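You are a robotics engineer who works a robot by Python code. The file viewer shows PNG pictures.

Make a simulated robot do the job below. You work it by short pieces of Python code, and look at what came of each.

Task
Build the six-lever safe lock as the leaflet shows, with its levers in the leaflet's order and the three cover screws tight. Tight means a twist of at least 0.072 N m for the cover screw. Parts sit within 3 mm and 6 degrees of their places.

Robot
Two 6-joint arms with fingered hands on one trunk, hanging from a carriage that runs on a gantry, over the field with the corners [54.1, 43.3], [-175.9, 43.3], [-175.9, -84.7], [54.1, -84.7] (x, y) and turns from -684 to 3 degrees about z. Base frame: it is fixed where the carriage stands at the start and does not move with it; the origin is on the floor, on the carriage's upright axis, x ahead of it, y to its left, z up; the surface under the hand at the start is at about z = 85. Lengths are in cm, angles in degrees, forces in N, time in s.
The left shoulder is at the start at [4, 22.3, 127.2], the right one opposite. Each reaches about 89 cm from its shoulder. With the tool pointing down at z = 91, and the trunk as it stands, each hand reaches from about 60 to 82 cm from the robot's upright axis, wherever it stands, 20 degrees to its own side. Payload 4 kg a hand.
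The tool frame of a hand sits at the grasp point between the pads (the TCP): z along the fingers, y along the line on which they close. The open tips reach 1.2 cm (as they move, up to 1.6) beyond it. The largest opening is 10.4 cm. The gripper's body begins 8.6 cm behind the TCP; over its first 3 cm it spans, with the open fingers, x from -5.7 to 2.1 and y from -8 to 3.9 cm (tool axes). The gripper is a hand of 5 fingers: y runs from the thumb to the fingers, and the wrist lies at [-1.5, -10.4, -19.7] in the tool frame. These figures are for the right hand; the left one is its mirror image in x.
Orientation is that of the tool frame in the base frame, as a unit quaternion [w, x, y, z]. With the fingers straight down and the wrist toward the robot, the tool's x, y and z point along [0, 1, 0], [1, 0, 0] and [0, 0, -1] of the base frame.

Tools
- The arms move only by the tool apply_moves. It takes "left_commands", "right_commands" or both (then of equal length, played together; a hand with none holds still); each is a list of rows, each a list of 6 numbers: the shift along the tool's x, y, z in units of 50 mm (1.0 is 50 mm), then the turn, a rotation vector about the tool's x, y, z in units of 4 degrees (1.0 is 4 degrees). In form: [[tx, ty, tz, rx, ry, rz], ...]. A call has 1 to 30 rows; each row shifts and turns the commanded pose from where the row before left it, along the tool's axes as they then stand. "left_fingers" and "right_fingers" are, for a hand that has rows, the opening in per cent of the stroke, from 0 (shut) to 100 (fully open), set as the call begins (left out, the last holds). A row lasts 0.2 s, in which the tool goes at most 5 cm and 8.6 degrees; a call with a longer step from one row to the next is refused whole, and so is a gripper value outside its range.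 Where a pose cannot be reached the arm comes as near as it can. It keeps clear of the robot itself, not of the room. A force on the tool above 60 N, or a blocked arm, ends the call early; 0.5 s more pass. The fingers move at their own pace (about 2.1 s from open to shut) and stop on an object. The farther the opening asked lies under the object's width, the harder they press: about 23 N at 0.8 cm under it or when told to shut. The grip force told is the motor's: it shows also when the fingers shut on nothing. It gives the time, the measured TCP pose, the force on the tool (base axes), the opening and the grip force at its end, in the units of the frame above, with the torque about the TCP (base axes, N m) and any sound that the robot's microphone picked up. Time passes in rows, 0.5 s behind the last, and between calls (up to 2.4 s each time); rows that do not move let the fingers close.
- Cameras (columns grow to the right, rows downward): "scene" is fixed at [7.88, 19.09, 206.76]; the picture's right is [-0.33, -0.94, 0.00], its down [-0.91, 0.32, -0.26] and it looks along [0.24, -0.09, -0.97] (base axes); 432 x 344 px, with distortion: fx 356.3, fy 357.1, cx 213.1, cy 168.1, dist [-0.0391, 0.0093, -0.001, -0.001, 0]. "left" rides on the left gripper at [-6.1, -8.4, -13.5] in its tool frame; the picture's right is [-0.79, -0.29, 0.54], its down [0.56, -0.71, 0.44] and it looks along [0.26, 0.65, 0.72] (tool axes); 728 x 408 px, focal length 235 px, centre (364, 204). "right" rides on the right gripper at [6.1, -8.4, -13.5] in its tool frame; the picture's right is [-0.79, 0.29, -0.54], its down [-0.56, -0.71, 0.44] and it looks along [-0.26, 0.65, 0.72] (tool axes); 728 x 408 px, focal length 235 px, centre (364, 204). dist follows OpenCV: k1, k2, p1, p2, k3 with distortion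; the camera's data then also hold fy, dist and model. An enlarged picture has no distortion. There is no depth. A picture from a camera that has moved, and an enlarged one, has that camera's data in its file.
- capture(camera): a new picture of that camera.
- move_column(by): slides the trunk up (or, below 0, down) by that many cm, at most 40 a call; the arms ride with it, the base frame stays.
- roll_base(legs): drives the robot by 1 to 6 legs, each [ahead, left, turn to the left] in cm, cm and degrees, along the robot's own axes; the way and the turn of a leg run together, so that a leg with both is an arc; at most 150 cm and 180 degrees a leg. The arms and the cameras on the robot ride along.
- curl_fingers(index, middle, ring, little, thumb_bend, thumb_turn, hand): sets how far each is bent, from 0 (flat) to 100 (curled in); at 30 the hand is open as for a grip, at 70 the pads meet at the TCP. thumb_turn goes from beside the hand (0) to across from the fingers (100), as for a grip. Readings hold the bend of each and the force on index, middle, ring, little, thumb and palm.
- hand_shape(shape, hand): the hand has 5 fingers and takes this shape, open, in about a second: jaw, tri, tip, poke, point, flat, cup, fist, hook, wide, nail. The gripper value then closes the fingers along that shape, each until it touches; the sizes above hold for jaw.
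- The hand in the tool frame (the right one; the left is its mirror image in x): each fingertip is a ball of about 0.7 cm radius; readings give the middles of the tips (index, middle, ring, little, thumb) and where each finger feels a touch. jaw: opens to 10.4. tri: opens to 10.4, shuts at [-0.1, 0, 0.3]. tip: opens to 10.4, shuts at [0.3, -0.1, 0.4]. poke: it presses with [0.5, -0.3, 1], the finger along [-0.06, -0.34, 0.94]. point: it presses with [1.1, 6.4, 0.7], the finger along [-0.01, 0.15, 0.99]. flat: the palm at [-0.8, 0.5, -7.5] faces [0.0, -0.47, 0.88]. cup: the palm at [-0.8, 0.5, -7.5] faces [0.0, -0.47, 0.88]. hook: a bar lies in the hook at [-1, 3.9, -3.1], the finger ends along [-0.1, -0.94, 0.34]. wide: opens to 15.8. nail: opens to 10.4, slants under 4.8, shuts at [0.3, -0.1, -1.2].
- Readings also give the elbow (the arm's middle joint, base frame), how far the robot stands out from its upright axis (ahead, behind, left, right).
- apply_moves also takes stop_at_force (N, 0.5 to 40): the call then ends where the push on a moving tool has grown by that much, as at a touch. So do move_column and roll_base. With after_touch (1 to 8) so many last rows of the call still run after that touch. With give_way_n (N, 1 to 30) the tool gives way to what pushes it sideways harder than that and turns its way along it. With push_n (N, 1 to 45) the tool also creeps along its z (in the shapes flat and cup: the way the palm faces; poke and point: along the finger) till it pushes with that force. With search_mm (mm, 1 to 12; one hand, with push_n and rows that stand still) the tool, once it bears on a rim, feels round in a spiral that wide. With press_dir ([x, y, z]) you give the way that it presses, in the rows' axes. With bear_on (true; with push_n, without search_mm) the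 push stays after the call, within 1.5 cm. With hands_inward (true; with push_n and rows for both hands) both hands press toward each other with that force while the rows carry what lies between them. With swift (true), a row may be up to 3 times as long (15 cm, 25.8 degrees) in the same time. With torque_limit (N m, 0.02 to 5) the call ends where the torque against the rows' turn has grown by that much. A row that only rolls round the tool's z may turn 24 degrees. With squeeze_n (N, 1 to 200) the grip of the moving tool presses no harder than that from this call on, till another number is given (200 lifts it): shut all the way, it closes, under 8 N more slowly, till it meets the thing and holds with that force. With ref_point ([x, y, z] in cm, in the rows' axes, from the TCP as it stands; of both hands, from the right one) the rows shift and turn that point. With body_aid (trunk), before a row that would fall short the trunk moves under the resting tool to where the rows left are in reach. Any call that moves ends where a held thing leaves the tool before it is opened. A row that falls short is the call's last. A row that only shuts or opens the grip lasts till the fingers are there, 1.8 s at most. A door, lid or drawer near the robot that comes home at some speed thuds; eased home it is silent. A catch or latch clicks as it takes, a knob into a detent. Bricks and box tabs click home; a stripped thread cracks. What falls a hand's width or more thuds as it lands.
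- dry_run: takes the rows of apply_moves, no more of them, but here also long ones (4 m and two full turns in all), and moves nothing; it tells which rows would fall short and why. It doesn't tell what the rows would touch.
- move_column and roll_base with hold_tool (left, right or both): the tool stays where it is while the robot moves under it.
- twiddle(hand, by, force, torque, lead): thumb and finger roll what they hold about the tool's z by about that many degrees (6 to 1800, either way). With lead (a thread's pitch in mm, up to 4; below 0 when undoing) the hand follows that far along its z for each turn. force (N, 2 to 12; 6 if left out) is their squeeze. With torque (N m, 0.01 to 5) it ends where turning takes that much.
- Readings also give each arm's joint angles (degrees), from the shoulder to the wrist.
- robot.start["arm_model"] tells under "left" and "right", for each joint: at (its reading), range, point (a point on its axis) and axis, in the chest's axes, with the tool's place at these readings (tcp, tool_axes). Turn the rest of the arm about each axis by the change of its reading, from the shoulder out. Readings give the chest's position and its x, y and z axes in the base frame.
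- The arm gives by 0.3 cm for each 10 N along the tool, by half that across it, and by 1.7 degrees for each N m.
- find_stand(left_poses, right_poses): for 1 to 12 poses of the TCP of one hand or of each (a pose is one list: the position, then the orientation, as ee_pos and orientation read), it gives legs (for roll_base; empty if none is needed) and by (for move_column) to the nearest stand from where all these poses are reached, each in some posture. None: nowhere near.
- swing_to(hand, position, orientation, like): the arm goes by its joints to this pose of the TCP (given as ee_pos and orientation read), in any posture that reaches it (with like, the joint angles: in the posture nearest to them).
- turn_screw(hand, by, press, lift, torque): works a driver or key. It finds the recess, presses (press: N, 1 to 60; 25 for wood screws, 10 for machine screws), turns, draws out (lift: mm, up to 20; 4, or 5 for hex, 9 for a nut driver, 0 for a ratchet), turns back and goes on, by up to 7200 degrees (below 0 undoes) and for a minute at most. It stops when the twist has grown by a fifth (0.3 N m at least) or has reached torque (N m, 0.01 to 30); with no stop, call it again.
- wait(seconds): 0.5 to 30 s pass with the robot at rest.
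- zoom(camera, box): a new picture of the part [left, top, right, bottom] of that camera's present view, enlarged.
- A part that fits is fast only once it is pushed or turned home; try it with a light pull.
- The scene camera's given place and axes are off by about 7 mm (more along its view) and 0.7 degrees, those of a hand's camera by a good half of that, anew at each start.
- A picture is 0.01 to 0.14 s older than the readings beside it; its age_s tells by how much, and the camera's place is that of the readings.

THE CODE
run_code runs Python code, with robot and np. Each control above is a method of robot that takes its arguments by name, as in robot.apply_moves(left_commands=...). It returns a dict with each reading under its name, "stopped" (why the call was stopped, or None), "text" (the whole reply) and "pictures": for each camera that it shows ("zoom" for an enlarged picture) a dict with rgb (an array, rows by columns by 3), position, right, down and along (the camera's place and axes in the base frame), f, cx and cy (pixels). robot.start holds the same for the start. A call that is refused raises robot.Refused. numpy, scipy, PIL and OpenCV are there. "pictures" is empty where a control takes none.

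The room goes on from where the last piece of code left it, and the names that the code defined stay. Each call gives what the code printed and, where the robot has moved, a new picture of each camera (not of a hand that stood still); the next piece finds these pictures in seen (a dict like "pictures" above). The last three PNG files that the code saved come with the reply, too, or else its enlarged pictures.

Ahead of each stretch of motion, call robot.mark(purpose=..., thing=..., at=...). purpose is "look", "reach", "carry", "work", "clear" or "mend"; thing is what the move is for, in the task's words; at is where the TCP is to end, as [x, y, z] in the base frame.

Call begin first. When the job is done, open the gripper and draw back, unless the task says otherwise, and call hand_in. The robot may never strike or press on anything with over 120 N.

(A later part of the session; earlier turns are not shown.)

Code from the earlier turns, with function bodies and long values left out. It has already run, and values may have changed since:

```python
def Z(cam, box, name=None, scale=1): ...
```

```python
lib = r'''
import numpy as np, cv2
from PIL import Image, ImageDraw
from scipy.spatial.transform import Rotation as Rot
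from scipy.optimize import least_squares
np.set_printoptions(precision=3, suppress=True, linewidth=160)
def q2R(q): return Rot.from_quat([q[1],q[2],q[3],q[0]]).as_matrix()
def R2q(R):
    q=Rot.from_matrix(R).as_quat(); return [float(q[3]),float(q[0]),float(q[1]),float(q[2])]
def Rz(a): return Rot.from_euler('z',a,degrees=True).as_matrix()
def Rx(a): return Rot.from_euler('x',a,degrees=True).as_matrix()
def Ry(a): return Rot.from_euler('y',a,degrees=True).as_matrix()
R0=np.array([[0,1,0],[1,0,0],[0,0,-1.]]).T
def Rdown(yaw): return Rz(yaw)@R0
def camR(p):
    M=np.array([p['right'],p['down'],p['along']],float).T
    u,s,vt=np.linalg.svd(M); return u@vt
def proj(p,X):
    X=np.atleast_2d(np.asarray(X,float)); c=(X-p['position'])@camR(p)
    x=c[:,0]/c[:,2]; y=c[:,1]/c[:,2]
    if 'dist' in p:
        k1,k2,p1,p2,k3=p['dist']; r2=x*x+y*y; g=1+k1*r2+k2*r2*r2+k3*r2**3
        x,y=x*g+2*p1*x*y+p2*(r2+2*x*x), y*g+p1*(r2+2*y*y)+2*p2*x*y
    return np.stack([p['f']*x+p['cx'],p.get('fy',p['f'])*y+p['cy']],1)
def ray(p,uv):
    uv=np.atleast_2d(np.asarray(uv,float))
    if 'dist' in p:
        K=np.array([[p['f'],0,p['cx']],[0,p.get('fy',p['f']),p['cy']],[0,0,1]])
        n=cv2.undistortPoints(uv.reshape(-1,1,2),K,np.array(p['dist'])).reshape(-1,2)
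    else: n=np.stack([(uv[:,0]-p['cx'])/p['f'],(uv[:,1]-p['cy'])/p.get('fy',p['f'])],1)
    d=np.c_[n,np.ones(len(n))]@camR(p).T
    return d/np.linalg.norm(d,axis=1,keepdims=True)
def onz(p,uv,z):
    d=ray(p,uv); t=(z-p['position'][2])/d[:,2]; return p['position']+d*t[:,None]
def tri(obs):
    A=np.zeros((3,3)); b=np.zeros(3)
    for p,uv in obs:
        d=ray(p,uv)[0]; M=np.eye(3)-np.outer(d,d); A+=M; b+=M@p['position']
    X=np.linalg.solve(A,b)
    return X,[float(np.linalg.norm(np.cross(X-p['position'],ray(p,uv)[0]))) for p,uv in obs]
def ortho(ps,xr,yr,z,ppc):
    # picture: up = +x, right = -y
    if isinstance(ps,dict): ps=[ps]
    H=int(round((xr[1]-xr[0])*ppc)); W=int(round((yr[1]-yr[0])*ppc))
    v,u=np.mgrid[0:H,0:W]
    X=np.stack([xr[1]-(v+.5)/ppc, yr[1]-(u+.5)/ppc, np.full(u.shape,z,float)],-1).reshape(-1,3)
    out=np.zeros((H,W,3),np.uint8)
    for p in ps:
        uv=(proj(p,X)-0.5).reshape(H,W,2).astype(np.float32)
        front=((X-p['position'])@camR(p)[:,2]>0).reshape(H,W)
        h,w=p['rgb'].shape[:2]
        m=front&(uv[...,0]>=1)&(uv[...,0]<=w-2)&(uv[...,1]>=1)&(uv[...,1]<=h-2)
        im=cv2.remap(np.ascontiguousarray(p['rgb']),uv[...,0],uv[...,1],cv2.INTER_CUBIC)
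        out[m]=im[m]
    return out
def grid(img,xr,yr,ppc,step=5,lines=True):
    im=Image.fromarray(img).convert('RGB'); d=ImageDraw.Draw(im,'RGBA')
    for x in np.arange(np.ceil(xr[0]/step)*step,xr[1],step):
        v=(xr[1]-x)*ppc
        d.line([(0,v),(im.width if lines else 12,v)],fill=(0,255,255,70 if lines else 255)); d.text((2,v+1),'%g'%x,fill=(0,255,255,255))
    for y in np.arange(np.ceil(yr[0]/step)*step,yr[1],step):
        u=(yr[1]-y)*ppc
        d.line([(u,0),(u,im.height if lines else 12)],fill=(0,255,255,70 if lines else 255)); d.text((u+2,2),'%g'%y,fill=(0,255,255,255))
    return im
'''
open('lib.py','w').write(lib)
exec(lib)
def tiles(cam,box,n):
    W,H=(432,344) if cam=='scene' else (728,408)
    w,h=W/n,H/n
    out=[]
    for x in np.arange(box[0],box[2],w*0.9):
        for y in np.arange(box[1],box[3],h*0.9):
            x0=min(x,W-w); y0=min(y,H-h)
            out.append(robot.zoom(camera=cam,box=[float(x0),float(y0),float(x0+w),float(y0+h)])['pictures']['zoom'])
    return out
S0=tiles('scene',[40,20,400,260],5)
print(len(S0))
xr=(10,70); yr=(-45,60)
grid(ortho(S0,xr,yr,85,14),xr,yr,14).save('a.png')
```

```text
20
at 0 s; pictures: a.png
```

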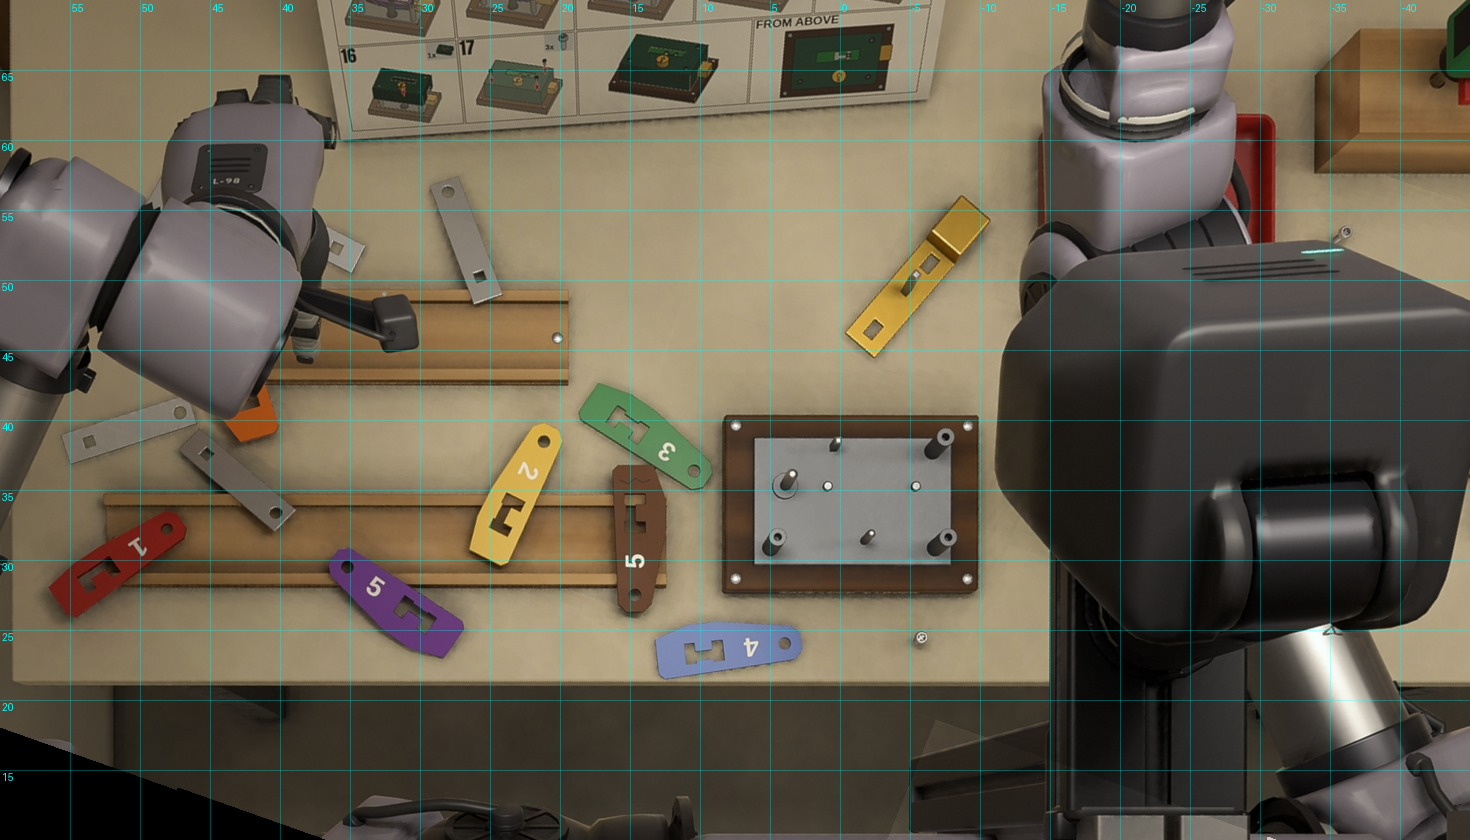

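```python
lib2 = r'''
AM=robot.start['arm_model']
JI=[0,1,3,4,5,6]
def rodr(a,t):
    K=np.array([[0,-a[2],a[1]],[a[2],0,-a[0]],[-a[1],a[0],0]]); return np.eye(3)+np.sin(t)*K+(1-np.cos(t))*K@K
class Arm:
    def __init__(s,h):
        m=AM[h]; s.h=h
        s.at=np.array(m['at'])[JI]; s.rng=np.array(m['range'])[JI]
        s.pt=np.array(m['point'])[JI]; ax=np.array(m['axis'])[JI]; s.ax=ax/np.linalg.norm(ax,axis=1,keepdims=True)
        s.tcp=np.array(m['tcp']); M=np.array(m['tool_axes']).T; u,_,vt=np.linalg.svd(M); s.R=u@vt
    def fk(s,q,full=False):
        R=np.eye(3); t=np.zeros(3); P=[];A=[]
        for i in range(6):
            P.append(R@s.pt[i]+t); A.append(R@s.ax[i])
            Ri=rodr(s.ax[i],np.radians(q[i]-s.at[i]))
            t=R@(s.pt[i]-Ri@s.pt[i])+t; R=R@Ri
        p=R@s.tcp+t; Rt=R@s.R
        if full: return p,Rt,np.array(P),np.array(A)
        return p,Rt
    def ik(s,p,R,q0,it=40,clip=True):
        q=np.array(q0,float)
        for k in range(it):
            pc,Rc,P,A=s.fk(q,True)
            E=R@Rc.T; w=0.5*np.array([E[2,1]-E[1,2],E[0,2]-E[2,0],E[1,0]-E[0,1]]); c=(np.trace(E)-1)/2
            n=np.linalg.norm(w); w=w/n*np.arctan2(n,c) if n>1e-9 else w
            e=np.r_[p-pc,w*20]
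            if np.linalg.norm(e)<0.005: break
            J=np.r_[np.cross(A,pc-P).T,A.T*20]
            dq=np.degrees(J.T@np.linalg.solve(J@J.T+0.5*np.eye(6),e))
            m=np.abs(dq).max()
            if m>25: dq*=25/m
            q=q+dq
            if clip: q=np.clip(q,s.rng[:,0],s.rng[:,1])
        return q,float(np.linalg.norm(e))
    def margin(s,q): return float(np.min(np.minimum(q-s.rng[:,0],s.rng[:,1]-q)))
    def allik(s,p,R,n=24,seed=0):
        rs=np.random.RandomState(seed); out=[]
        for k in range(n):
            q,e=s.ik(p,R,rs.uniform(s.rng[:,0],s.rng[:,1]))
            if e<0.05 and not any(np.abs(q-o).max()<2 for o in out): out.append(q)
        return out
ARM={'left':Arm('left'),'right':Arm('right')}
'''
open('lib2.py','w').write(lib2); exec(lib2)
import time
t=time.time()
for h in ARM:
    a=ARM[h]; print(a.fk(np.array([0,0,2,0,0,0.]),True))
a=ARM['right']
for yaw in range(-180,180,30):
    print(yaw,[np.round(q).astype(int).tolist() for q in a.allik(np.array([55,-10,-42.]),Rdown(yaw),n=16)])
print(time.time()-t)
```

```text
(array([  2.318,  27.048, -87.542]), array([[-0.   ,  0.819, -0.574],
       [ 1.   , -0.   , -0.   ],
       [-0.   , -0.574, -0.819]]), array([[  4.   ,  15.23 ,   0.   ],
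       [  4.   ,  22.3  ,   0.   ],
       [  7.028,  22.302, -34.413],
       [  4.351,  22.299, -44.399],
       [  5.083,  28.552, -65.392],
       [  5.274,  28.55 , -70.887]]), array([[ 0.   , -1.   ,  0.   ],
       [ 1.   ,  0.   ,  0.   ],
       [-0.   , -1.   ,  0.   ],
       [-0.035,  0.   ,  0.999],
       [ 0.   , -1.   ,  0.   ],
       [-0.035,  0.   ,  0.999]]))
(array([  2.319, -27.041, -87.541]), array([[ 0.   ,  0.819, -0.574],
       [ 1.   ,  0.   ,  0.   ],
       [ 0.   , -0.574, -0.819]]), array([[  4.   , -15.24 ,   0.   ],
       [  4.   , -22.3  ,   0.   ],
       [  7.029, -22.298, -34.418],
       [  4.354, -22.297, -44.396],
       [  5.083, -28.555, -65.387],
       [  5.272, -28.55 , -70.889]]), array([[ 0.   , -1.   ,  0.   ],
       [-1.   ,  0.   ,  0.   ],
       [-0.   , -1.   , -0.   ],
       [ 0.035,  0.   , -0.999],
       [-0.   , -1.   , -0.   ],
       [ 0.035,  0.   , -0.999]]))
-180 []
-150 [[63, -11, 17, 162, 115, -21]]
-120 []
-90 []
-60 []
-30 []
0 []
30 [[17, -20, 96, -2, -81, -30], [18, 0, 92, -162, 78, 151]]
60 [[24, -12, 91, 19, -94, -52], [25, 4, 79, -145, 85, 122]]
90 [[33, -9, 78, 31, -105, -76], [34, 4, 63, -140, 96, 93]]
120 [[44, -10, 59, 30, -115, -102], [45, 1, 44, -146, 107, 64]]
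150 [[59, -2, 20, -161, 110, 34]]
2.655553102493286
at 0 s; pictures: none, as the robot has not moved
```

```python
def yawrange(a,p,q0,y0):
    res=[]
    for sg in (-1,1):
        q=q0.copy(); y=y0
        while abs(y-y0)<400:
            q2,e=a.ik(p,Rdown(y+sg*10),q,it=15)
            if e>0.05 or a.margin(q2)<2 or np.abs(q2-q).max()>45: break
            q=q2; y+=sg*10
        res.append(y)
    return res
a=ARM['right']
t=time.time()
for z in (-30,-42,-55,-65):
  for x in (25,40,55,65):
    for y in (0,-20,-40):
        p=np.array([x,y,z],float); out=[]
        for y0 in (0,60,120,180,-60):
            for q in a.allik(p,Rdown(y0),n=6):
                if a.margin(q)<2: continue
                r=yawrange(a,p,q,y0); r=(r[0],r[1],'+' if q[4]>0 else '-')
                if r not in out: out.append(r)
        print(z,x,y,out)
print(time.time()-t)
```

```text
-30 25 0 []
-30 25 -20 [(80, 130, '+')]
-30 25 -40 []
-30 40 0 []
-30 40 -20 []
-30 40 -40 [(60, 100, '+'), (60, 170, '+')]
-30 55 0 []
-30 55 -20 [(-10, 60, '-')]
-30 55 -40 [(-30, 0, '-'), (0, 0, '+'), (-90, 80, '-'), (30, 70, '+')]
-30 65 0 []
-30 65 -20 []
-30 65 -40 [(-110, 70, '-')]
-42 25 0 []
-42 25 -20 []
-42 25 -40 [(110, 140, '-'), (110, 140, '+'), (-90, -30, '-')]
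-42 40 0 []
-42 40 -20 [(10, 80, '-'), (-60, -30, '+')]
-42 40 -40 [(-100, 100, '-'), (-40, 0, '+'), (20, 110, '+'), (50, 60, '+')]
-42 55 0 [(90, 140, '-')]
-42 55 -20 [(-40, 100, '-'), (-90, -30, '+')]
-42 55 -40 [(-130, 110, '-')]
-42 65 0 []
-42 65 -20 [(-90, 80, '-')]
-42 65 -40 [(-100, 50, '-')]
-55 25 0 []
-55 25 -20 [(0, 110, '-'), (-70, -30, '+')]
-55 25 -40 [(-130, 130, '-'), (20, 150, '+')]
-55 40 0 []
-55 40 -20 [(-20, 110, '-')]
-55 40 -40 [(-140, 120, '-'), (10, 150, '+')]
-55 55 0 []
-55 55 -20 [(-110, 100, '-')]
-55 55 -40 [(-110, 70, '-')]
-55 65 0 []
-55 65 -20 [(-50, 50, '-')]
-55 65 -40 [(-60, 10, '-')]
-65 25 0 []
-65 25 -20 [(-50, 170, '-'), (10, 160, '+')]
-65 25 -40 [(-170, 160, '-'), (0, 180, '+')]
-65 40 0 []
-65 40 -20 [(-150, 170, '-')]
-65 40 -40 [(-160, 100, '-'), (0, 90, '+')]
-65 55 0 []
-65 55 -20 [(-60, 60, '-')]
-65 55 -40 [(-70, 20, '-')]
-65 65 0 []
-65 65 -20 []
-65 65 -40 []
27.876670837402344
at 0 s; pictures: none, as the robot has not moved
```

```python
a=ARM['left']
for z in (-58,-62,-66,-70):
  print('z',z)
  for x in (15,25,32,40,48):
    row=[]
    for y in (15,22,30,38,46,54):
        p=np.array([x,y,z],float)
        q,e=a.ik(p,Rdown(0),[0,10,70,0,-70,0],it=60)
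        if e>0.05: row.append('     --     '); continue
        r=yawrange(a,p,q,0); row.append('(%4d,%4d) '%tuple(r))
    print(x,''.join(row))
p=Z('scene',[245,165,317,222],'a.png',2.4)
p=Z('scene',[290,70,362,127],'b.png',2.4)
p=Z('scene',[335,95,407,152],'c.png',2.4)
```

```text
z -58
15      --     (-130,  20) (-140, 150) (-150, 140)      --          --     
25      --     (-120,  20) (-130, 140) (-130, 140) (-140, 140) (-150, 170) 
32      --     (-120,  40) (-120, 140) (-130, 140) (-130, 150) (-140, 180) 
40 (-130,   0) (-130, 150) (-130, 150) (-140, 160) (-150, 180) ( -70, 160) 
48 (-150,  20) (-150, 150) (-130, 160) (-100, 150) ( -70, 140) ( -40, 120) 
z -62
15      --     (-140,  50) (-150, 160) (-160, 160) (-170,   0) (   0,   0) 
25      --     (-130,  50) (-140, 150) (-140, 160) (-160, 170) (-140, 180) 
32 (-140,   0) (-140, 160) (-140, 160) (-150, 170) (-150, 170) ( -90, 190) 
40 (-180,  10) (-170, 160) (-160, 160) (-150, 170) ( -90, 170) ( -50, 140) 
48 (-120,  50) (-120, 120) (-100, 130) ( -80, 130) ( -50, 120) ( -20, 100) 
z -66
15 (-170,   0) (-170,  70) (-170, 160) (-160, 170) (-160,   0) (-150,   0) 
25 (-170,   0) (-170, 160) (-160, 160) (-160, 170) (-150, 170) ( -90, 190) 
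32 (-170,  20) (-170, 160) (-160, 160) (-160, 170) (-140, 180) ( -60, 160) 
40 (-160,  50) (-170, 150) (-150, 160) (-100, 160) ( -70, 140) ( -30, 120) 
48 (-100,  90) ( -90, 100) ( -80, 110) ( -60, 110) ( -30, 100) (   0,  80) 
z -70
15 (   0,   0) (-170,   0) (-160,   0) (-160,   0) (-150,   0) ( -90,   0) 
25 (-170,  50) (-170, 160) (-160, 160) (-160, 170) (-140, 180) ( -50, 170) 
32 (-180,  60) (-170, 150) (-160, 160) (-150, 170) ( -70, 160) ( -30, 140) 
40 (-120, 110) (-120, 120) (-100, 130) ( -70, 130) ( -40, 120) ( -10, 100) 
48 ( -70,  60) ( -70,  80) ( -60,  80) ( -40,  80) ( -10,  70)      --
at 0 s; pictures: a.png, b.png, c.png
```

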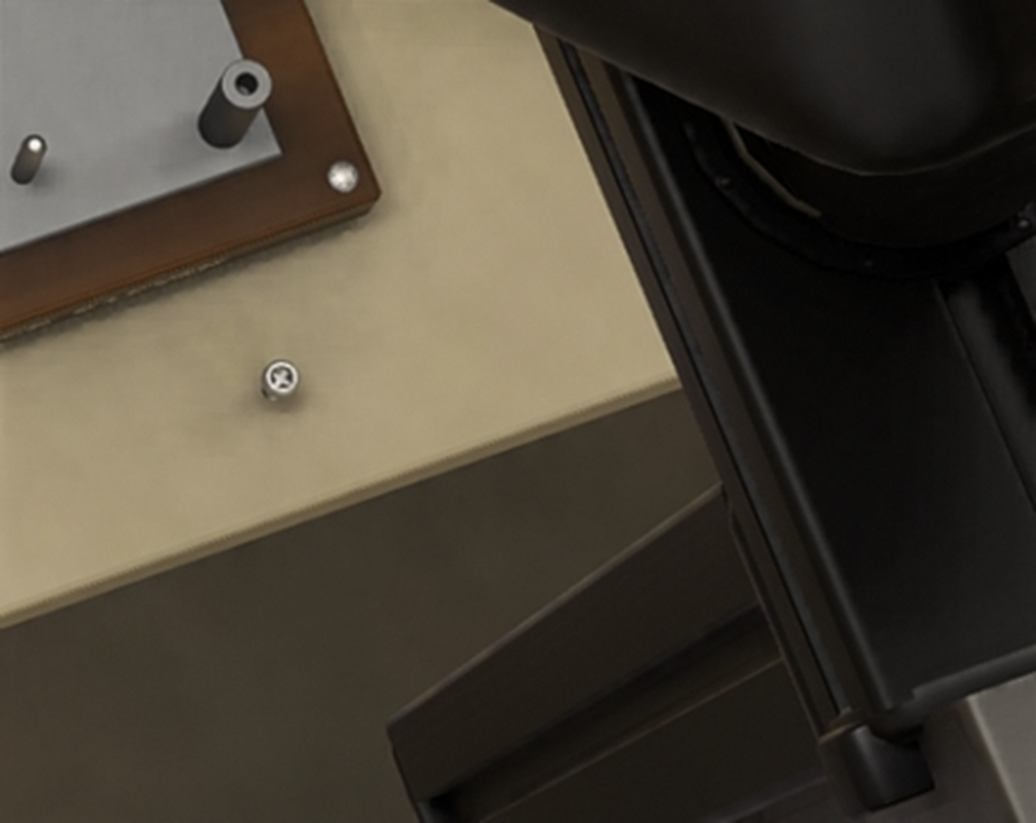

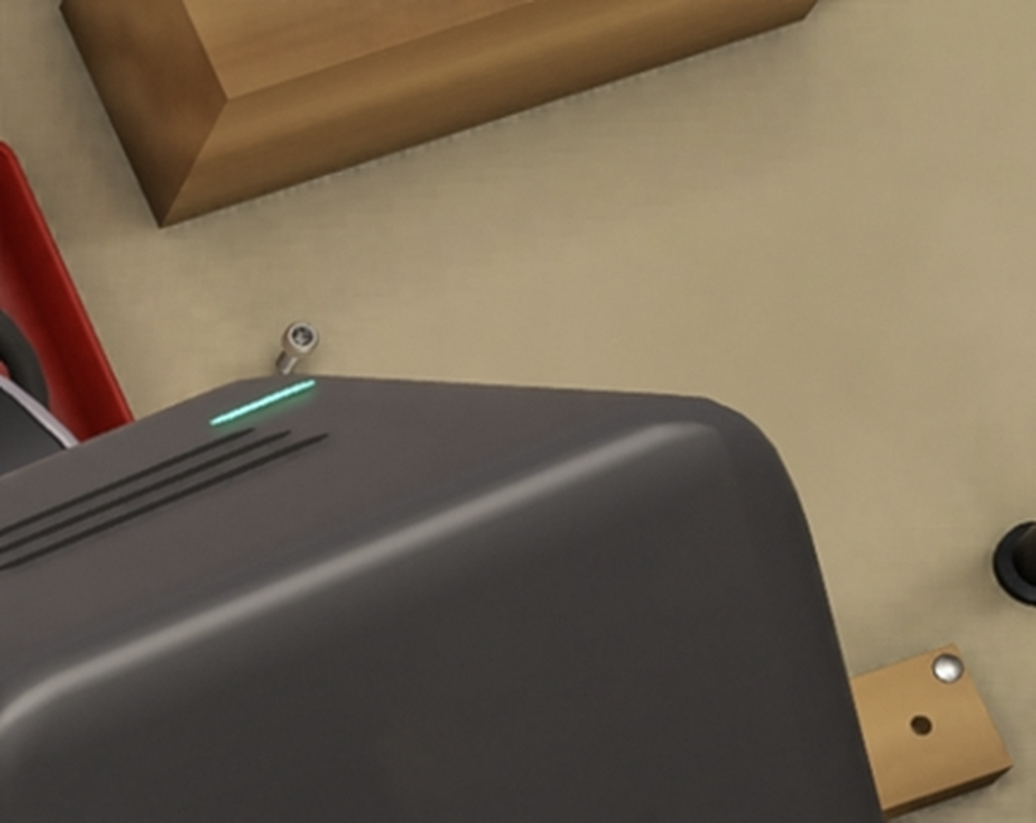

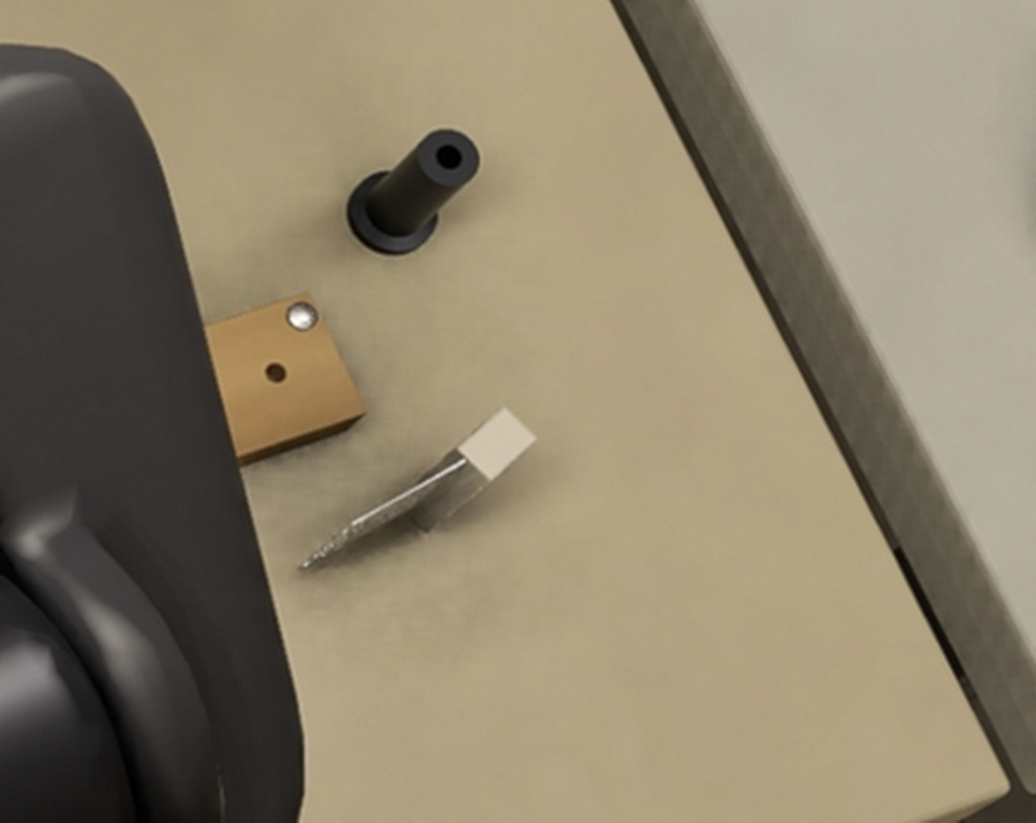

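```python
lib3 = r'''
ST={'r':robot.start}
def upd(r,show=True,h='left'):
    ST['r']=r
    if show:
        print('t=%.1f stop=%s pos=%s yaw/tilt=%s F=%s T=%s open=%s grip=%s ff=%s'%(r['clock'],r['stopped'],r[h+'_ee_pos'],np.round(yawtilt(q2R(r[h+'_orientation'])),2),r[h+'_ft_force'],r[h+'_wrist_torque'],r[h+'_opening'],r[h+'_grip_force'],r[h+'_finger forces']))
        keys=set(k for k in r if k not in ('text','pictures'))
        for l in r['text'].split('\n'):
            k=l.split(':')[0]
            if k not in robot.start and l.strip(): print('  |',l)
    return r
def yawtilt(R):
    M=R@R0.T; e=Rot.from_matrix(M).as_euler('ZYX',degrees=True); return e
def pose(h='left'):
    r=ST['r']; return np.array(r[h+'_ee_pos'],float),q2R(r[h+'_orientation'])
def snap(cam='left',n=3,box=None):
    W,H=(432,344) if cam=='scene' else (728,408)
    if box is None: box=[0,0,W,H]
    w,h=W/n,H/n
    nx=max(1,int(np.ceil((box[2]-box[0]-w)/(w-2)-1e-6))+1); ny=max(1,int(np.ceil((box[3]-box[1]-h)/(h-2)-1e-6))+1)
    xs=np.linspace(box[0],max(box[0],box[2]-w),nx); ys=np.linspace(box[1],max(box[1],box[3]-h),ny)
    ts=[robot.zoom(camera=cam,box=[float(min(x,W-w)),float(min(y,H-h)),float(min(x,W-w)+w),float(min(y,H-h)+h)])['pictures']['zoom'] for x in xs for y in ys]
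    f=ts[0]['f']; cx=max(t['cx'] for t in ts); cy=max(t['cy'] for t in ts)
    Wb=int(cx-min(t['cx'] for t in ts))+W; Hb=int(cy-min(t['cy'] for t in ts))+H
    out=np.zeros((Hb,Wb,3),np.uint8)
    for t in ts:
        s=f/t['f']; M=np.array([[s,0,cx-s*t['cx']+0.5*s-0.5],[0,s,cy-s*t['cy']+0.5*s-0.5]])
        im=cv2.warpAffine(np.ascontiguousarray(t['rgb']),M,(Wb,Hb),flags=cv2.INTER_CUBIC,borderMode=cv2.BORDER_REPLICATE)
        m0=np.zeros(t['rgb'].shape[:2],np.uint8); m0[1:-1,1:-1]=255
        m=cv2.warpAffine(m0,M,(Wb,Hb),flags=cv2.INTER_NEAREST)>0
        out[m]=im[m]
    p={k:ts[0][k] for k in ('position','right','down','along')}
    p.update(f=f,cx=cx,cy=cy,rgb=out,cam=cam,base=ST['r']['robot x, y, heading'],clock=ST['r']['clock'])
    if cam!='scene':
        p['tp'],p['tR']=pose(cam); p['tips']=np.array(ST['r'][cam+'_fingertips'])
    return p
def show(p,name='a.png',w=1200,box=None,gamma=1.0):
    a=p['rgb'] if isinstance(p,dict) else p
    if gamma!=1: a=(255*(a/255.)**gamma).astype(np.uint8)
    im=Image.fromarray(a)
    if box is not None: im=im.crop([int(b) for b in box])
    s=w/im.width; im.resize((int(im.width*s),int(im.height*s)),Image.LANCZOS).save(name); return s
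def tiny(): Image.new('RGB',(8,8)).save('t.png')
def rows_for(p0,Ra,wps,step=4.0,ang=8.0,ease=True):
    # waypoints (pos,R[,step]); yaw is interpolated along the short way of each leg
    P=[p0]; RR=[Ra]
    for k,w in enumerate(wps):
        p1=np.array(w[0],float); R1=w[1]; st=w[2] if len(w)>2 else step
        pa,Rb=P[-1],RR[-1]; rv=Rot.from_matrix(Rb.T@R1).as_rotvec()
        n=max(1,int(np.ceil(max(np.linalg.norm(p1-pa)/st,np.degrees(np.linalg.norm(rv))/ang)-1e-6)))
        for i in range(1,n+1):
            P.append(pa+(p1-pa)*i/n); RR.append(Rb@Rot.from_rotvec(rv*i/n).as_matrix())
    rows=[]
    for i in range(1,len(P)):
        rows.append([float(v) for v in np.r_[RR[i-1].T@(P[i]-P[i-1])/5,np.degrees(Rot.from_matrix(RR[i-1].T@RR[i]).as_rotvec())/4]])
    return rows
def go(wps,h='left',fingers=None,step=4.0,ang=8.0,dry=False,still=0,verbose=True,**kw):
    p,R=pose(h); rows=rows_for(p,R,wps,step,ang)+[[0.]*6]*still
    if dry:
        for i in range(0,1): print(len(rows),robot.dry_run(**{h+'_commands':rows[:30]})['text'][:600])
        return
    for i in range(0,len(rows),30):
        a={h+'_commands':rows[i:i+30]}
        if fingers is not None: a[h+'_fingers']=fingers
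        r=upd(robot.apply_moves(**a,**kw),verbose,h)
        if r['stopped']: break
    return r
def mark(purpose,thing,at): robot.mark(purpose=purpose,thing=thing,at=[round(float(v),1) for v in at])
def relchest(p,R,base=None,cz=None):
    r=ST['r']
    if base is None: base=r['robot x, y, heading']
    if cz is None: cz=r['chest position'][2]
    B=Rz(base[2]); return B.T@(np.array(p,float)-np.array([base[0],base[1],cz])),B.T@R
def ikq(p,yaw,h='left',base=None,cz=None):
    a=ARM[h]; hd=(base if base is not None else ST['r']['robot x, y, heading'])[2]
    pr,_=relchest(p,R0,base,cz)
    q,e=a.ik(pr,Rdown(0),[0,10,70,0,-70,0],it=60)
    yr=yaw-hd
    for y in np.linspace(0,yr,int(abs(yr)/10)+2): q,e=a.ik(pr,Rdown(y),q,it=25)
    return q,e,a.margin(q)
def q7(q): return [float(q[0]),float(q[1]),0.,float(q[2]),float(q[3]),float(q[4]),float(q[5])]
'''
open('lib3.py','w').write(lib3); exec(lib3)
t=time.time()
V={}
V['L0']=snap('left',4); V['R0']=snap('right',3); V['S0']=snap('scene',6,[40,20,400,260])
print(time.time()-t, V['L0']['rgb'].shape, V['L0']['f'],V['L0']['cx'],V['L0']['cy'])
xr=(25,65); yr=(5,60)
grid(ortho(V['L0'],xr,yr,85.2,22),xr,yr,22).save('a.png')
for nm,p,y in [('bolt',[50,-5.5,86],49),('bolt hi',[50,-5.5,98],49),('lock',[35,0,90],0),('lock hi',[35,0,100],0),('blue',[24,8.5,86],-170),('green',[39,14,86],146)]:
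    print(nm,ikq(p,y,base=[-2,-25,0],cz=148))
```

```text
64.1386570930481 (1632, 2912, 3) 941.0 1456.0 816.0
bolt (array([ 13.546, -14.86 ,  53.119, -55.178, -53.738,  78.61 ]), 0.003857778589740101, 8.140499793416645)
bolt hi (array([ 10.637, -20.528,  79.624, -50.907, -69.353,  58.113]), 0.002655678614735093, 2.4715140377380713)
lock (array([-18.468,  -4.039, 105.45 ,  -3.006, -49.957,  -1.399]), 0.0009886344774770112, 18.961068816913787)
lock hi (array([-17.915,  -5.93 , 123.782,  -3.666, -68.765,  -3.533]), 3.188028437236363e-05, 17.070041920134575)
blue (array([  -0.661,    7.367,   82.318,   13.574, -115.   , -169.871]), 1.691164653247527, 0.0)
green (array([ 23.984,   3.679,  44.197, -17.798, -98.722, 145.709]), 0.0008954609480115271, 16.27826512362921)
at 0 s; pictures: a.png
```

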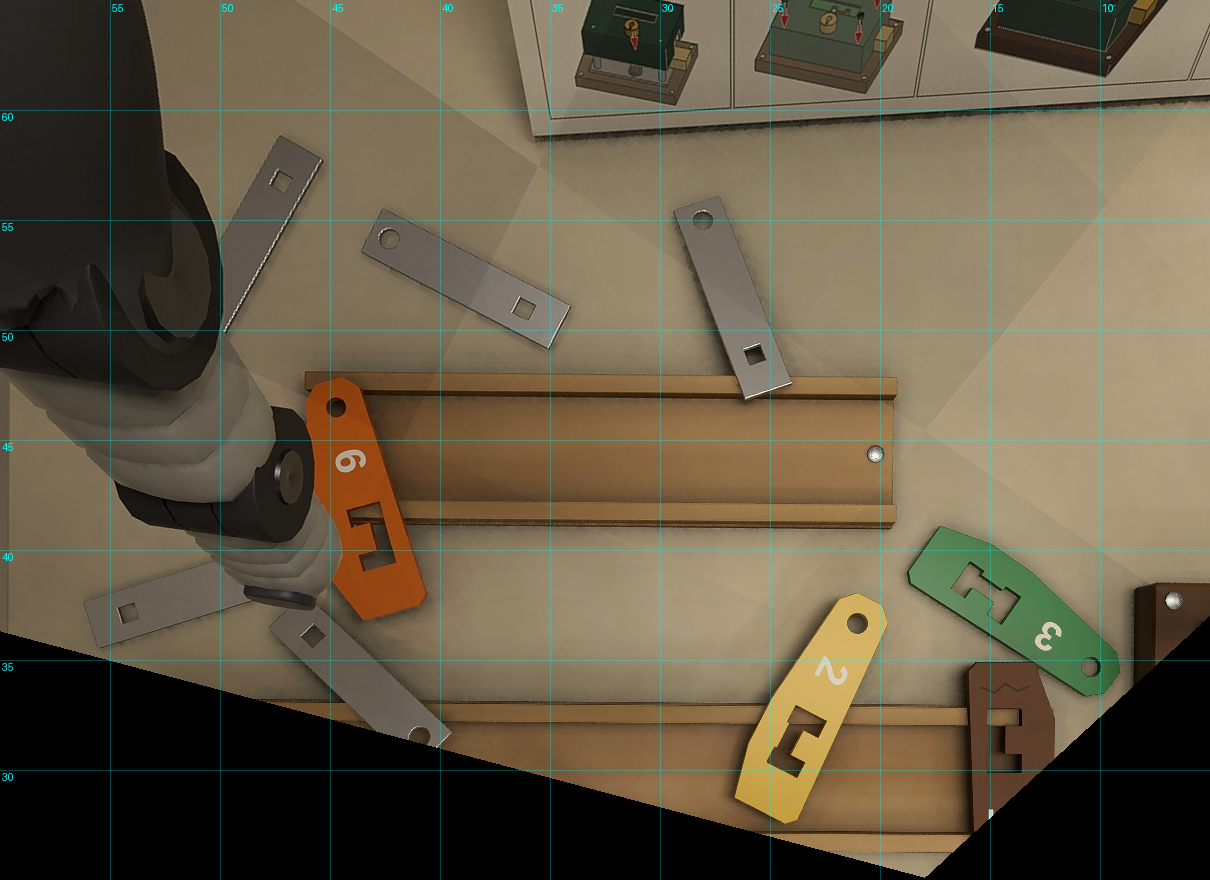

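```python
mark('reach','bolt',[42,6,133])
r=upd(robot.move_column(by=21))
V['L1']=snap('left',3,[300,100,728,408])
r=upd(robot.roll_base(legs=[[0,-28,0]]))
print(r['robot x, y, heading'], r['chest position'])
V['L2']=snap('left',4,[364,102,728,408]); V['R2']=snap('right',4,[182,204,546,408])
show(V['L2'],'a.png'); show(V['R2'],'b.png')
```

```text
t=3.1 stop=None pos=[41.93, 34.03, 132.94] yaw/tilt=[-0.16  0.    0.  ] F=[1.0, 0.9, -0.6] T=[0.02, 0.0, 0.02] open=10.37 grip=0.1 ff=[0.1, 0.0, 0.1, 0.1, 0.0, 0.0]
t=5.2 stop=None pos=[41.99, 6.13, 133.06] yaw/tilt=[0.16 0.   0.  ] F=[-0.7, 0.2, 0.4] T=[-0.01, 0.04, 0.01] open=10.37 grip=0.1 ff=[0.0, 0.0, 0.1, 0.1, 0.0, 0.0]
[0.24, -28.1, 0.1] [-0.0, -27.93, 148.17]
at 5 s; pictures: scene, right, left, a.png, b.png
```

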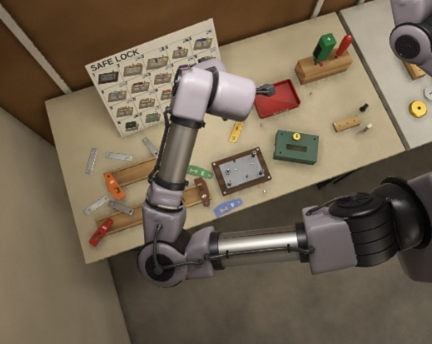

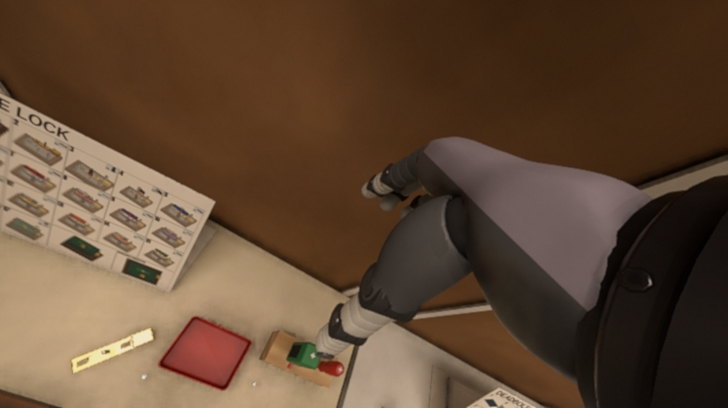

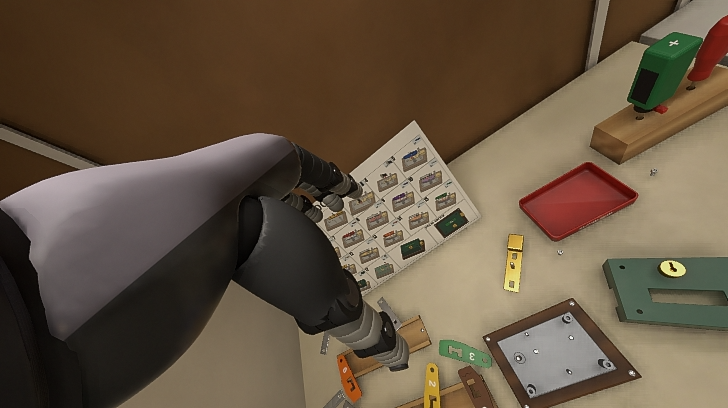

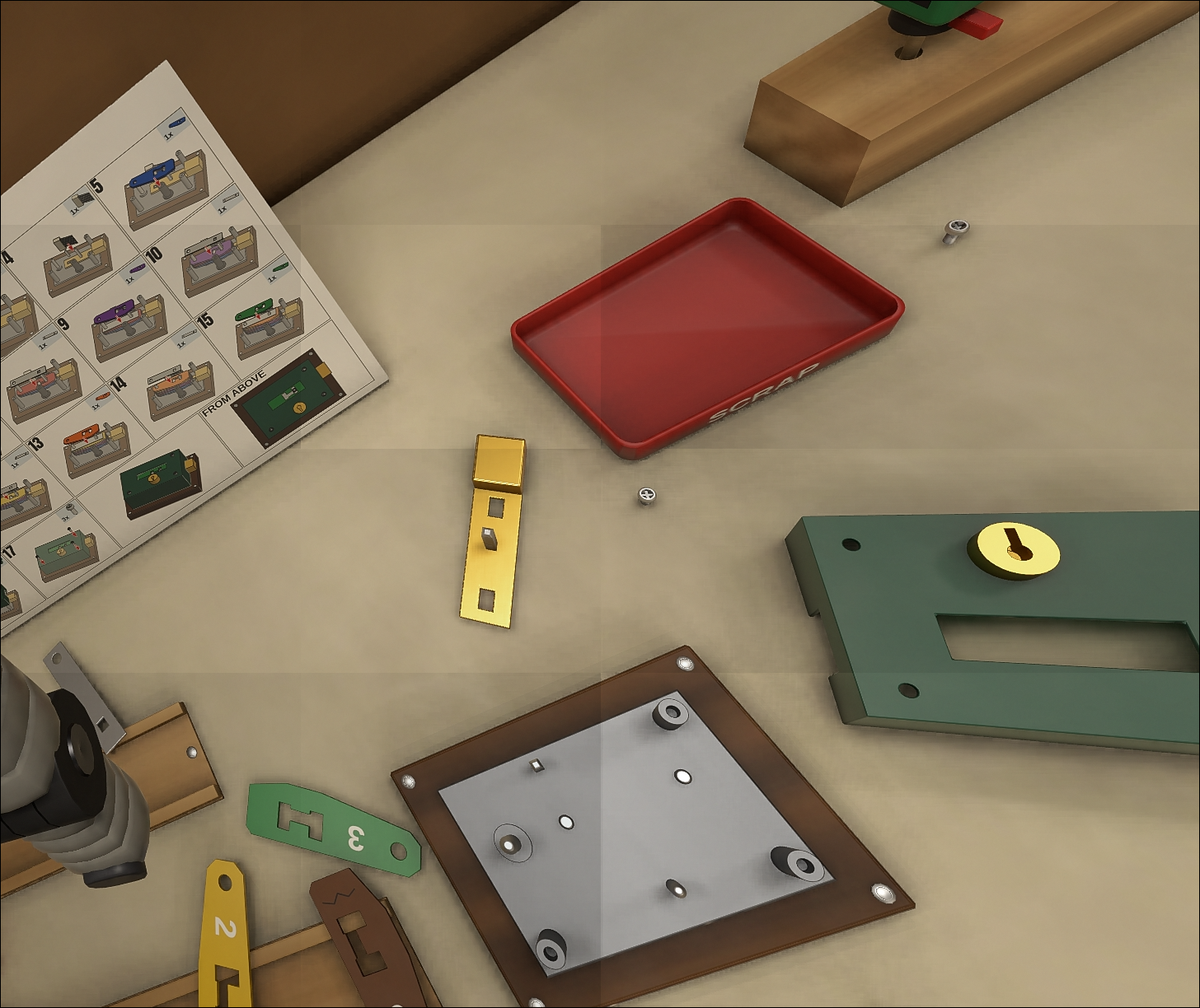

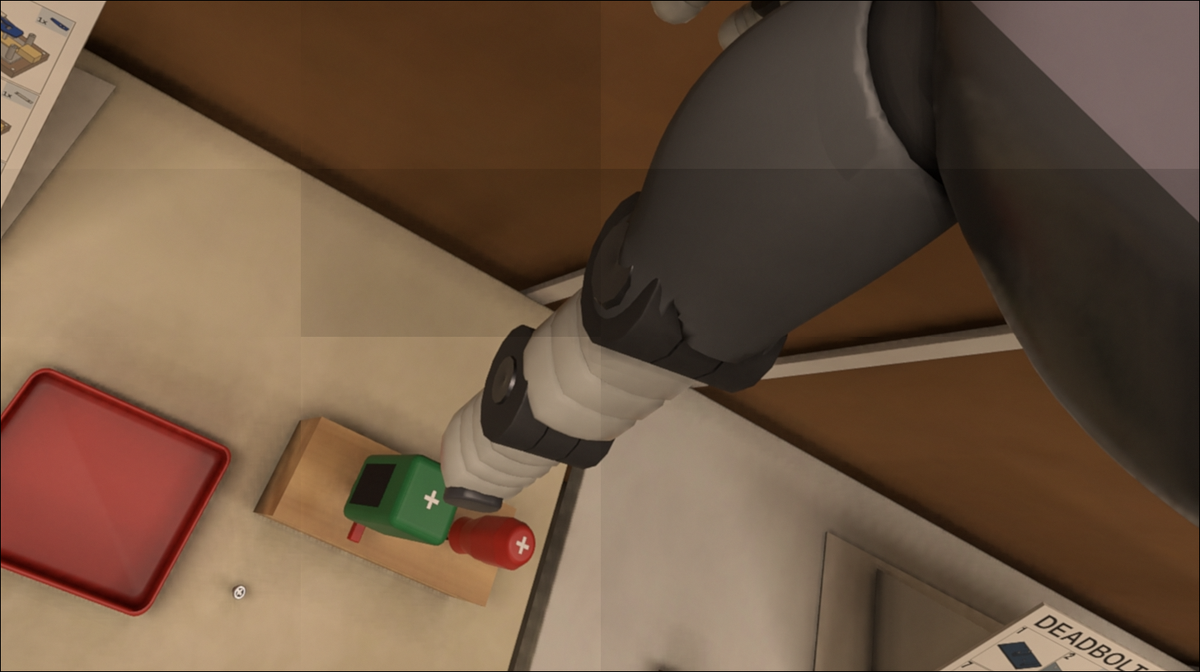

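```python
V['S2r']=snap('scene',6,[215,20,385,205]); V['S2l']=snap('scene',6,[75,135,147,250])
xr=(18,75); yr=(-56,12)
grid(ortho([V['S2r']],xr,yr,85,19),xr,yr,19).save('a.png')
xr=(20,62); yr=(25,60)
grid(ortho([V['S2l']],xr,yr,85,19),xr,yr,19).save('b.png')
```

```text
at 5 s; pictures: a.png, b.png
```

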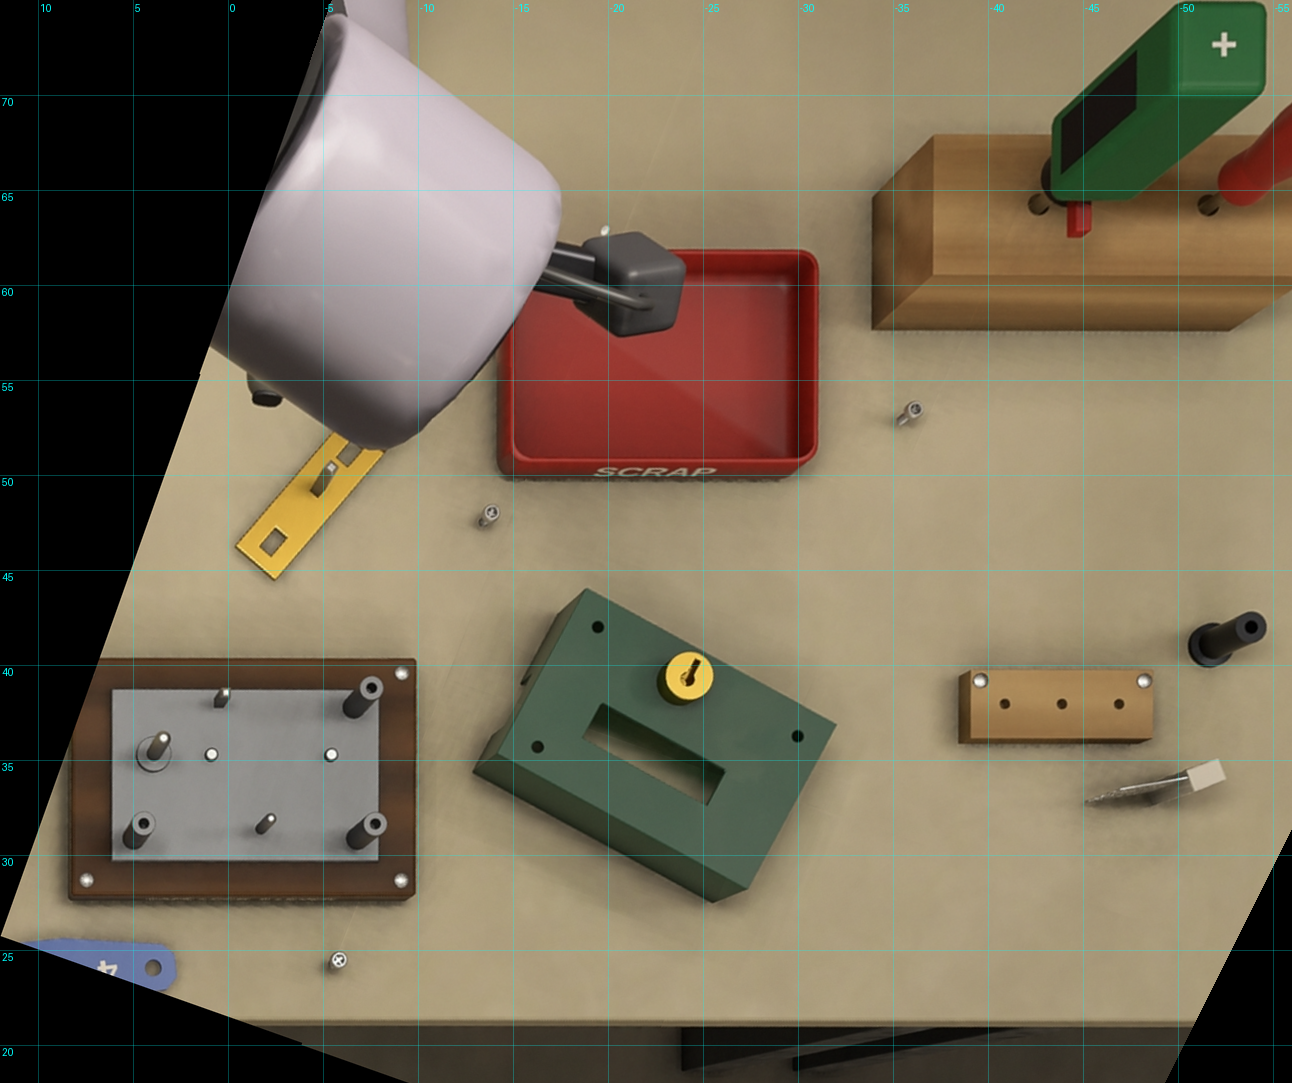

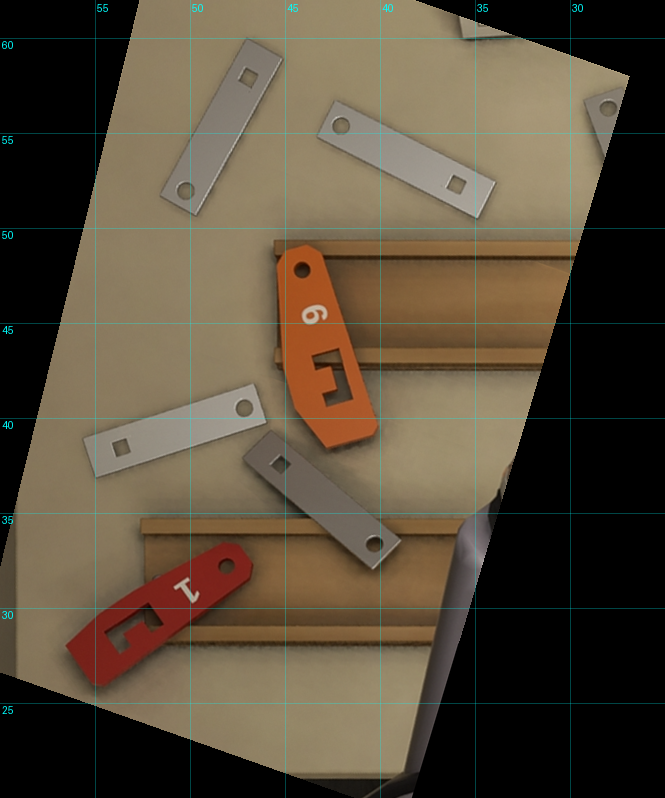

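```python
a=ARM['left']
q0=np.array(ST['r']['left_joint angles'])[JI]
tgt=np.array([49.5,-5.5,98.])
q1,e,m=ikq(tgt,49); print(q1,e,m)
c=np.array(ST['r']['chest position'])
for s in np.linspace(0,1,11):
    p,R=a.fk(q0+(q1-q0)*s); print(round(s,1),p+c,R[:,2])
```

```text
[  5.934 -18.049  86.885 -47.351 -69.762  54.465] 0.0022799136204531235 4.950663836492172
0.0 [ 42.027   6.08  133.006] [-0.001  0.001 -1.   ]
0.1 [ 45.988  -2.743 135.164] [ 0.099 -0.557 -0.824]
0.2 [ 49.221  -8.172 140.57 ] [ 0.177 -0.924 -0.34 ]
0.3 [ 52.348  -8.636 146.608] [ 0.269 -0.925  0.269]
0.4 [ 55.627  -4.471 150.146] [ 0.393 -0.549  0.738]
0.5 [ 58.744   2.205 148.85 ] [0.52  0.035 0.854]
0.6 [ 60.941   8.405 142.123] [0.591 0.568 0.573]
0.7 [ 61.392  11.481 131.224] [0.555 0.831 0.037]
0.8 [ 59.573  10.011 118.59 ] [ 0.408  0.753 -0.516]
0.9 [ 55.431   4.014 106.839] [ 0.2    0.42  -0.885]
1.0 [49.299 -5.417 98.001] [ 0.  0. -1.]
at 5 s; pictures: none, as the robot has not moved
```

```python
mark('reach','bolt',tgt)
try:
    r=upd(robot.swing_to(hand='left',position=tgt.tolist(),orientation=R2q(Rdown(49)),like=q7(q1)))
    print(r['left_joint angles'], r['chest position'])
except robot.Refused as e: print('refused',e)
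```

```text
t=11.7 stop=None pos=[49.53, -5.62, 97.98] yaw/tilt=[48.89 -0.04 -0.11] F=[-0.4, 0.1, 0.0] T=[-0.01, 0.05, -0.03] open=10.38 grip=0.1 ff=[0.1, 0.0, 0.0, 0.0, 0.0, 0.0]
[5.4, -2.4, 0.0, 101.7, 150.5, 81.3, -133.9] [-0.0, -27.97, 148.17]
at 12 s; pictures: scene, left
```

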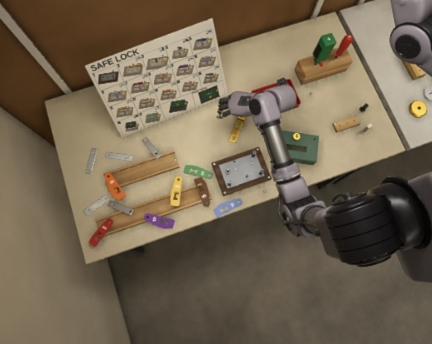

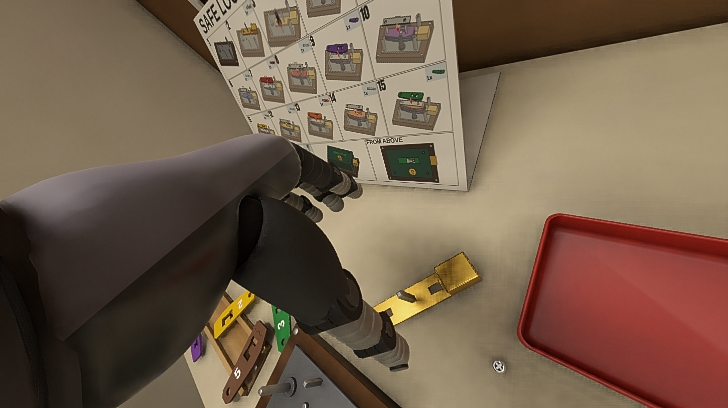

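```python
V['L3']=snap('left',4,[182,102,546,408])
q0=np.array(ST['r']['left_joint angles'])[JI]
c=np.array(ST['r']['chest position'])
p0,_=pose()
def swingpath(q0,q1,n=21):
    return [a.fk(q0+(q1-q0)*s,True) for s in np.linspace(0,1,n)]
def dev(P):
    A,B=P[0],P[-1]; d=B-A; t=np.clip((P-A)@d/max(d@d,1e-6),0,1); return np.linalg.norm(P-(A+t[:,None]*d),axis=1).max()
for tg,yw in [([49.5,-5.5,98],49),([49.5,-5.5,93],49),([45,0,95],49),([42,0,98],20),([40,5,98],0),([45,10,98],49),([45,15,95],49)]:
    q1,e,m=ikq(tg,yw); P=np.array([f[0] for f in swingpath(q0,q1)])+c
    print(tg,yw,np.round(q1),round(m),'dev',dev(P).round(1),P.min(0),P.max(0))
tiny()
```

```text
[49.5, -5.5, 98] 49 [  6. -18.  87. -47. -70.  54.] 5 dev 22.3 [ 49.299 -14.921  97.492] [ 64.474   1.714 114.704]
[49.5, -5.5, 93] 49 [  6. -16.  78. -48. -63.  62.] 7 dev 19.7 [ 49.299 -14.224  92.613] [ 64.198   2.238 111.564]
[45, 0, 95] 49 [ -2. -10.  93. -40. -67.  54.] 13 dev 20.1 [ 44.809 -10.905  94.733] [ 62.239   2.69  113.401]
[42, 0, 98] 20 [-10.  -5. 110. -17. -65.  20.] 18 dev 20.9 [41.809 -9.245 97.996] [ 60.007   2.89  115.86 ]
[40, 5, 98] 0 [-16.  15. 116.  10. -62.   7.] 28 dev 20.7 [39.818 -5.684 97.996] [ 58.749   5.111 115.185]
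[45, 10, 98] 49 [ -2.   6.  99. -23. -73.  52.] 29 dev 22.4 [44.826 -5.786 97.592] [ 62.523  10.102 115.569]
[45, 15, 95] 49 [ -2.  13.  92. -16. -67.  56.] 36 dev 21.2 [44.835 -5.684 94.645] [ 62.306  15.101 113.092]
at 12 s; pictures: t.png
```

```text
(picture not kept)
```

```python
def track(wps,base=None,q=None,h='left',cz=None):
    a=ARM[h]
    if q is None: q=np.array(ST['r'][h+'_joint angles'])[JI]
    out=[]
    for p,R in wps:
        pr,Rr=relchest(p,R if np.ndim(R) else Rdown(R),base,cz)
        pc,Rc=a.fk(q); rv=Rot.from_matrix(Rc.T@Rr).as_rotvec(); mm=99; em=0
        n=int(max(np.linalg.norm(pr-pc)/4,np.degrees(np.linalg.norm(rv))/8))+1
        for i in range(1,n+1):
            q,e=a.ik(pc+(pr-pc)*i/n,Rc@Rot.from_rotvec(rv*i/n).as_matrix(),q,it=20); mm=min(mm,a.margin(q)); em=max(em,e)
        print(np.round(p,1),np.round(q),'margin %.0f err %.2f'%(mm,em))
    return q
q=track([([50,-6.5,86],49),([50,-6.5,96],49)])
for by in (-18,-14,-10):
    print(by); track([([50,-6.5+by+28,96],49),([34,-4,96],0),([34,-4,88],0)],base=[0,by,0],q=q)
p=Z('left',[385,240,505,315],'a.png',1.6)
xr=(42,58); yr=(-16,2)
grid(np.concatenate([ortho(V['L3'],xr,yr,85.3,35),ortho(V['L2'],xr,yr,85.3,35)],1),xr,yr,35,2).save('b.png')
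```

```text
[50.  -6.5 86. ] [   8.   -3.   78.  146.   63. -122.] margin 14 err 0.00
[50.  -6.5 96. ] [   6.   -4.   98.  149.   78. -132.] margin 15 err 0.00
-18
[50.   3.5 96. ] [   6.   -4.   97.  149.   78. -132.] margin 15 err 0.00
[34 -4 96] [ -25.   -1.  122.  164.   58. -172.] margin 0 err 7.16
[34 -4 88] [ -23.   -1.  105.  164.   44. -172.] margin 0 err 6.19
-14
[50.   7.5 96. ] [   6.   -4.   97.  149.   78. -132.] margin 15 err 0.00
[34 -4 96] [ -26.  -12.  120.  164.   55. -172.] margin 0 err 5.18
[34 -4 88] [ -24.   -9.  104.  164.   43. -172.] margin 0 err 3.77
-10
[50.  11.5 96. ] [   6.   -4.   97.  149.   78. -132.] margin 15 err 0.00
[34 -4 96] [ -28.  -22.  118.  164.   52. -172.] margin 0 err 6.55
[34 -4 88] [ -24.  -16.  102.  164.   41. -172.] margin 0 err 3.65
at 12 s; pictures: a.png, b.png
```

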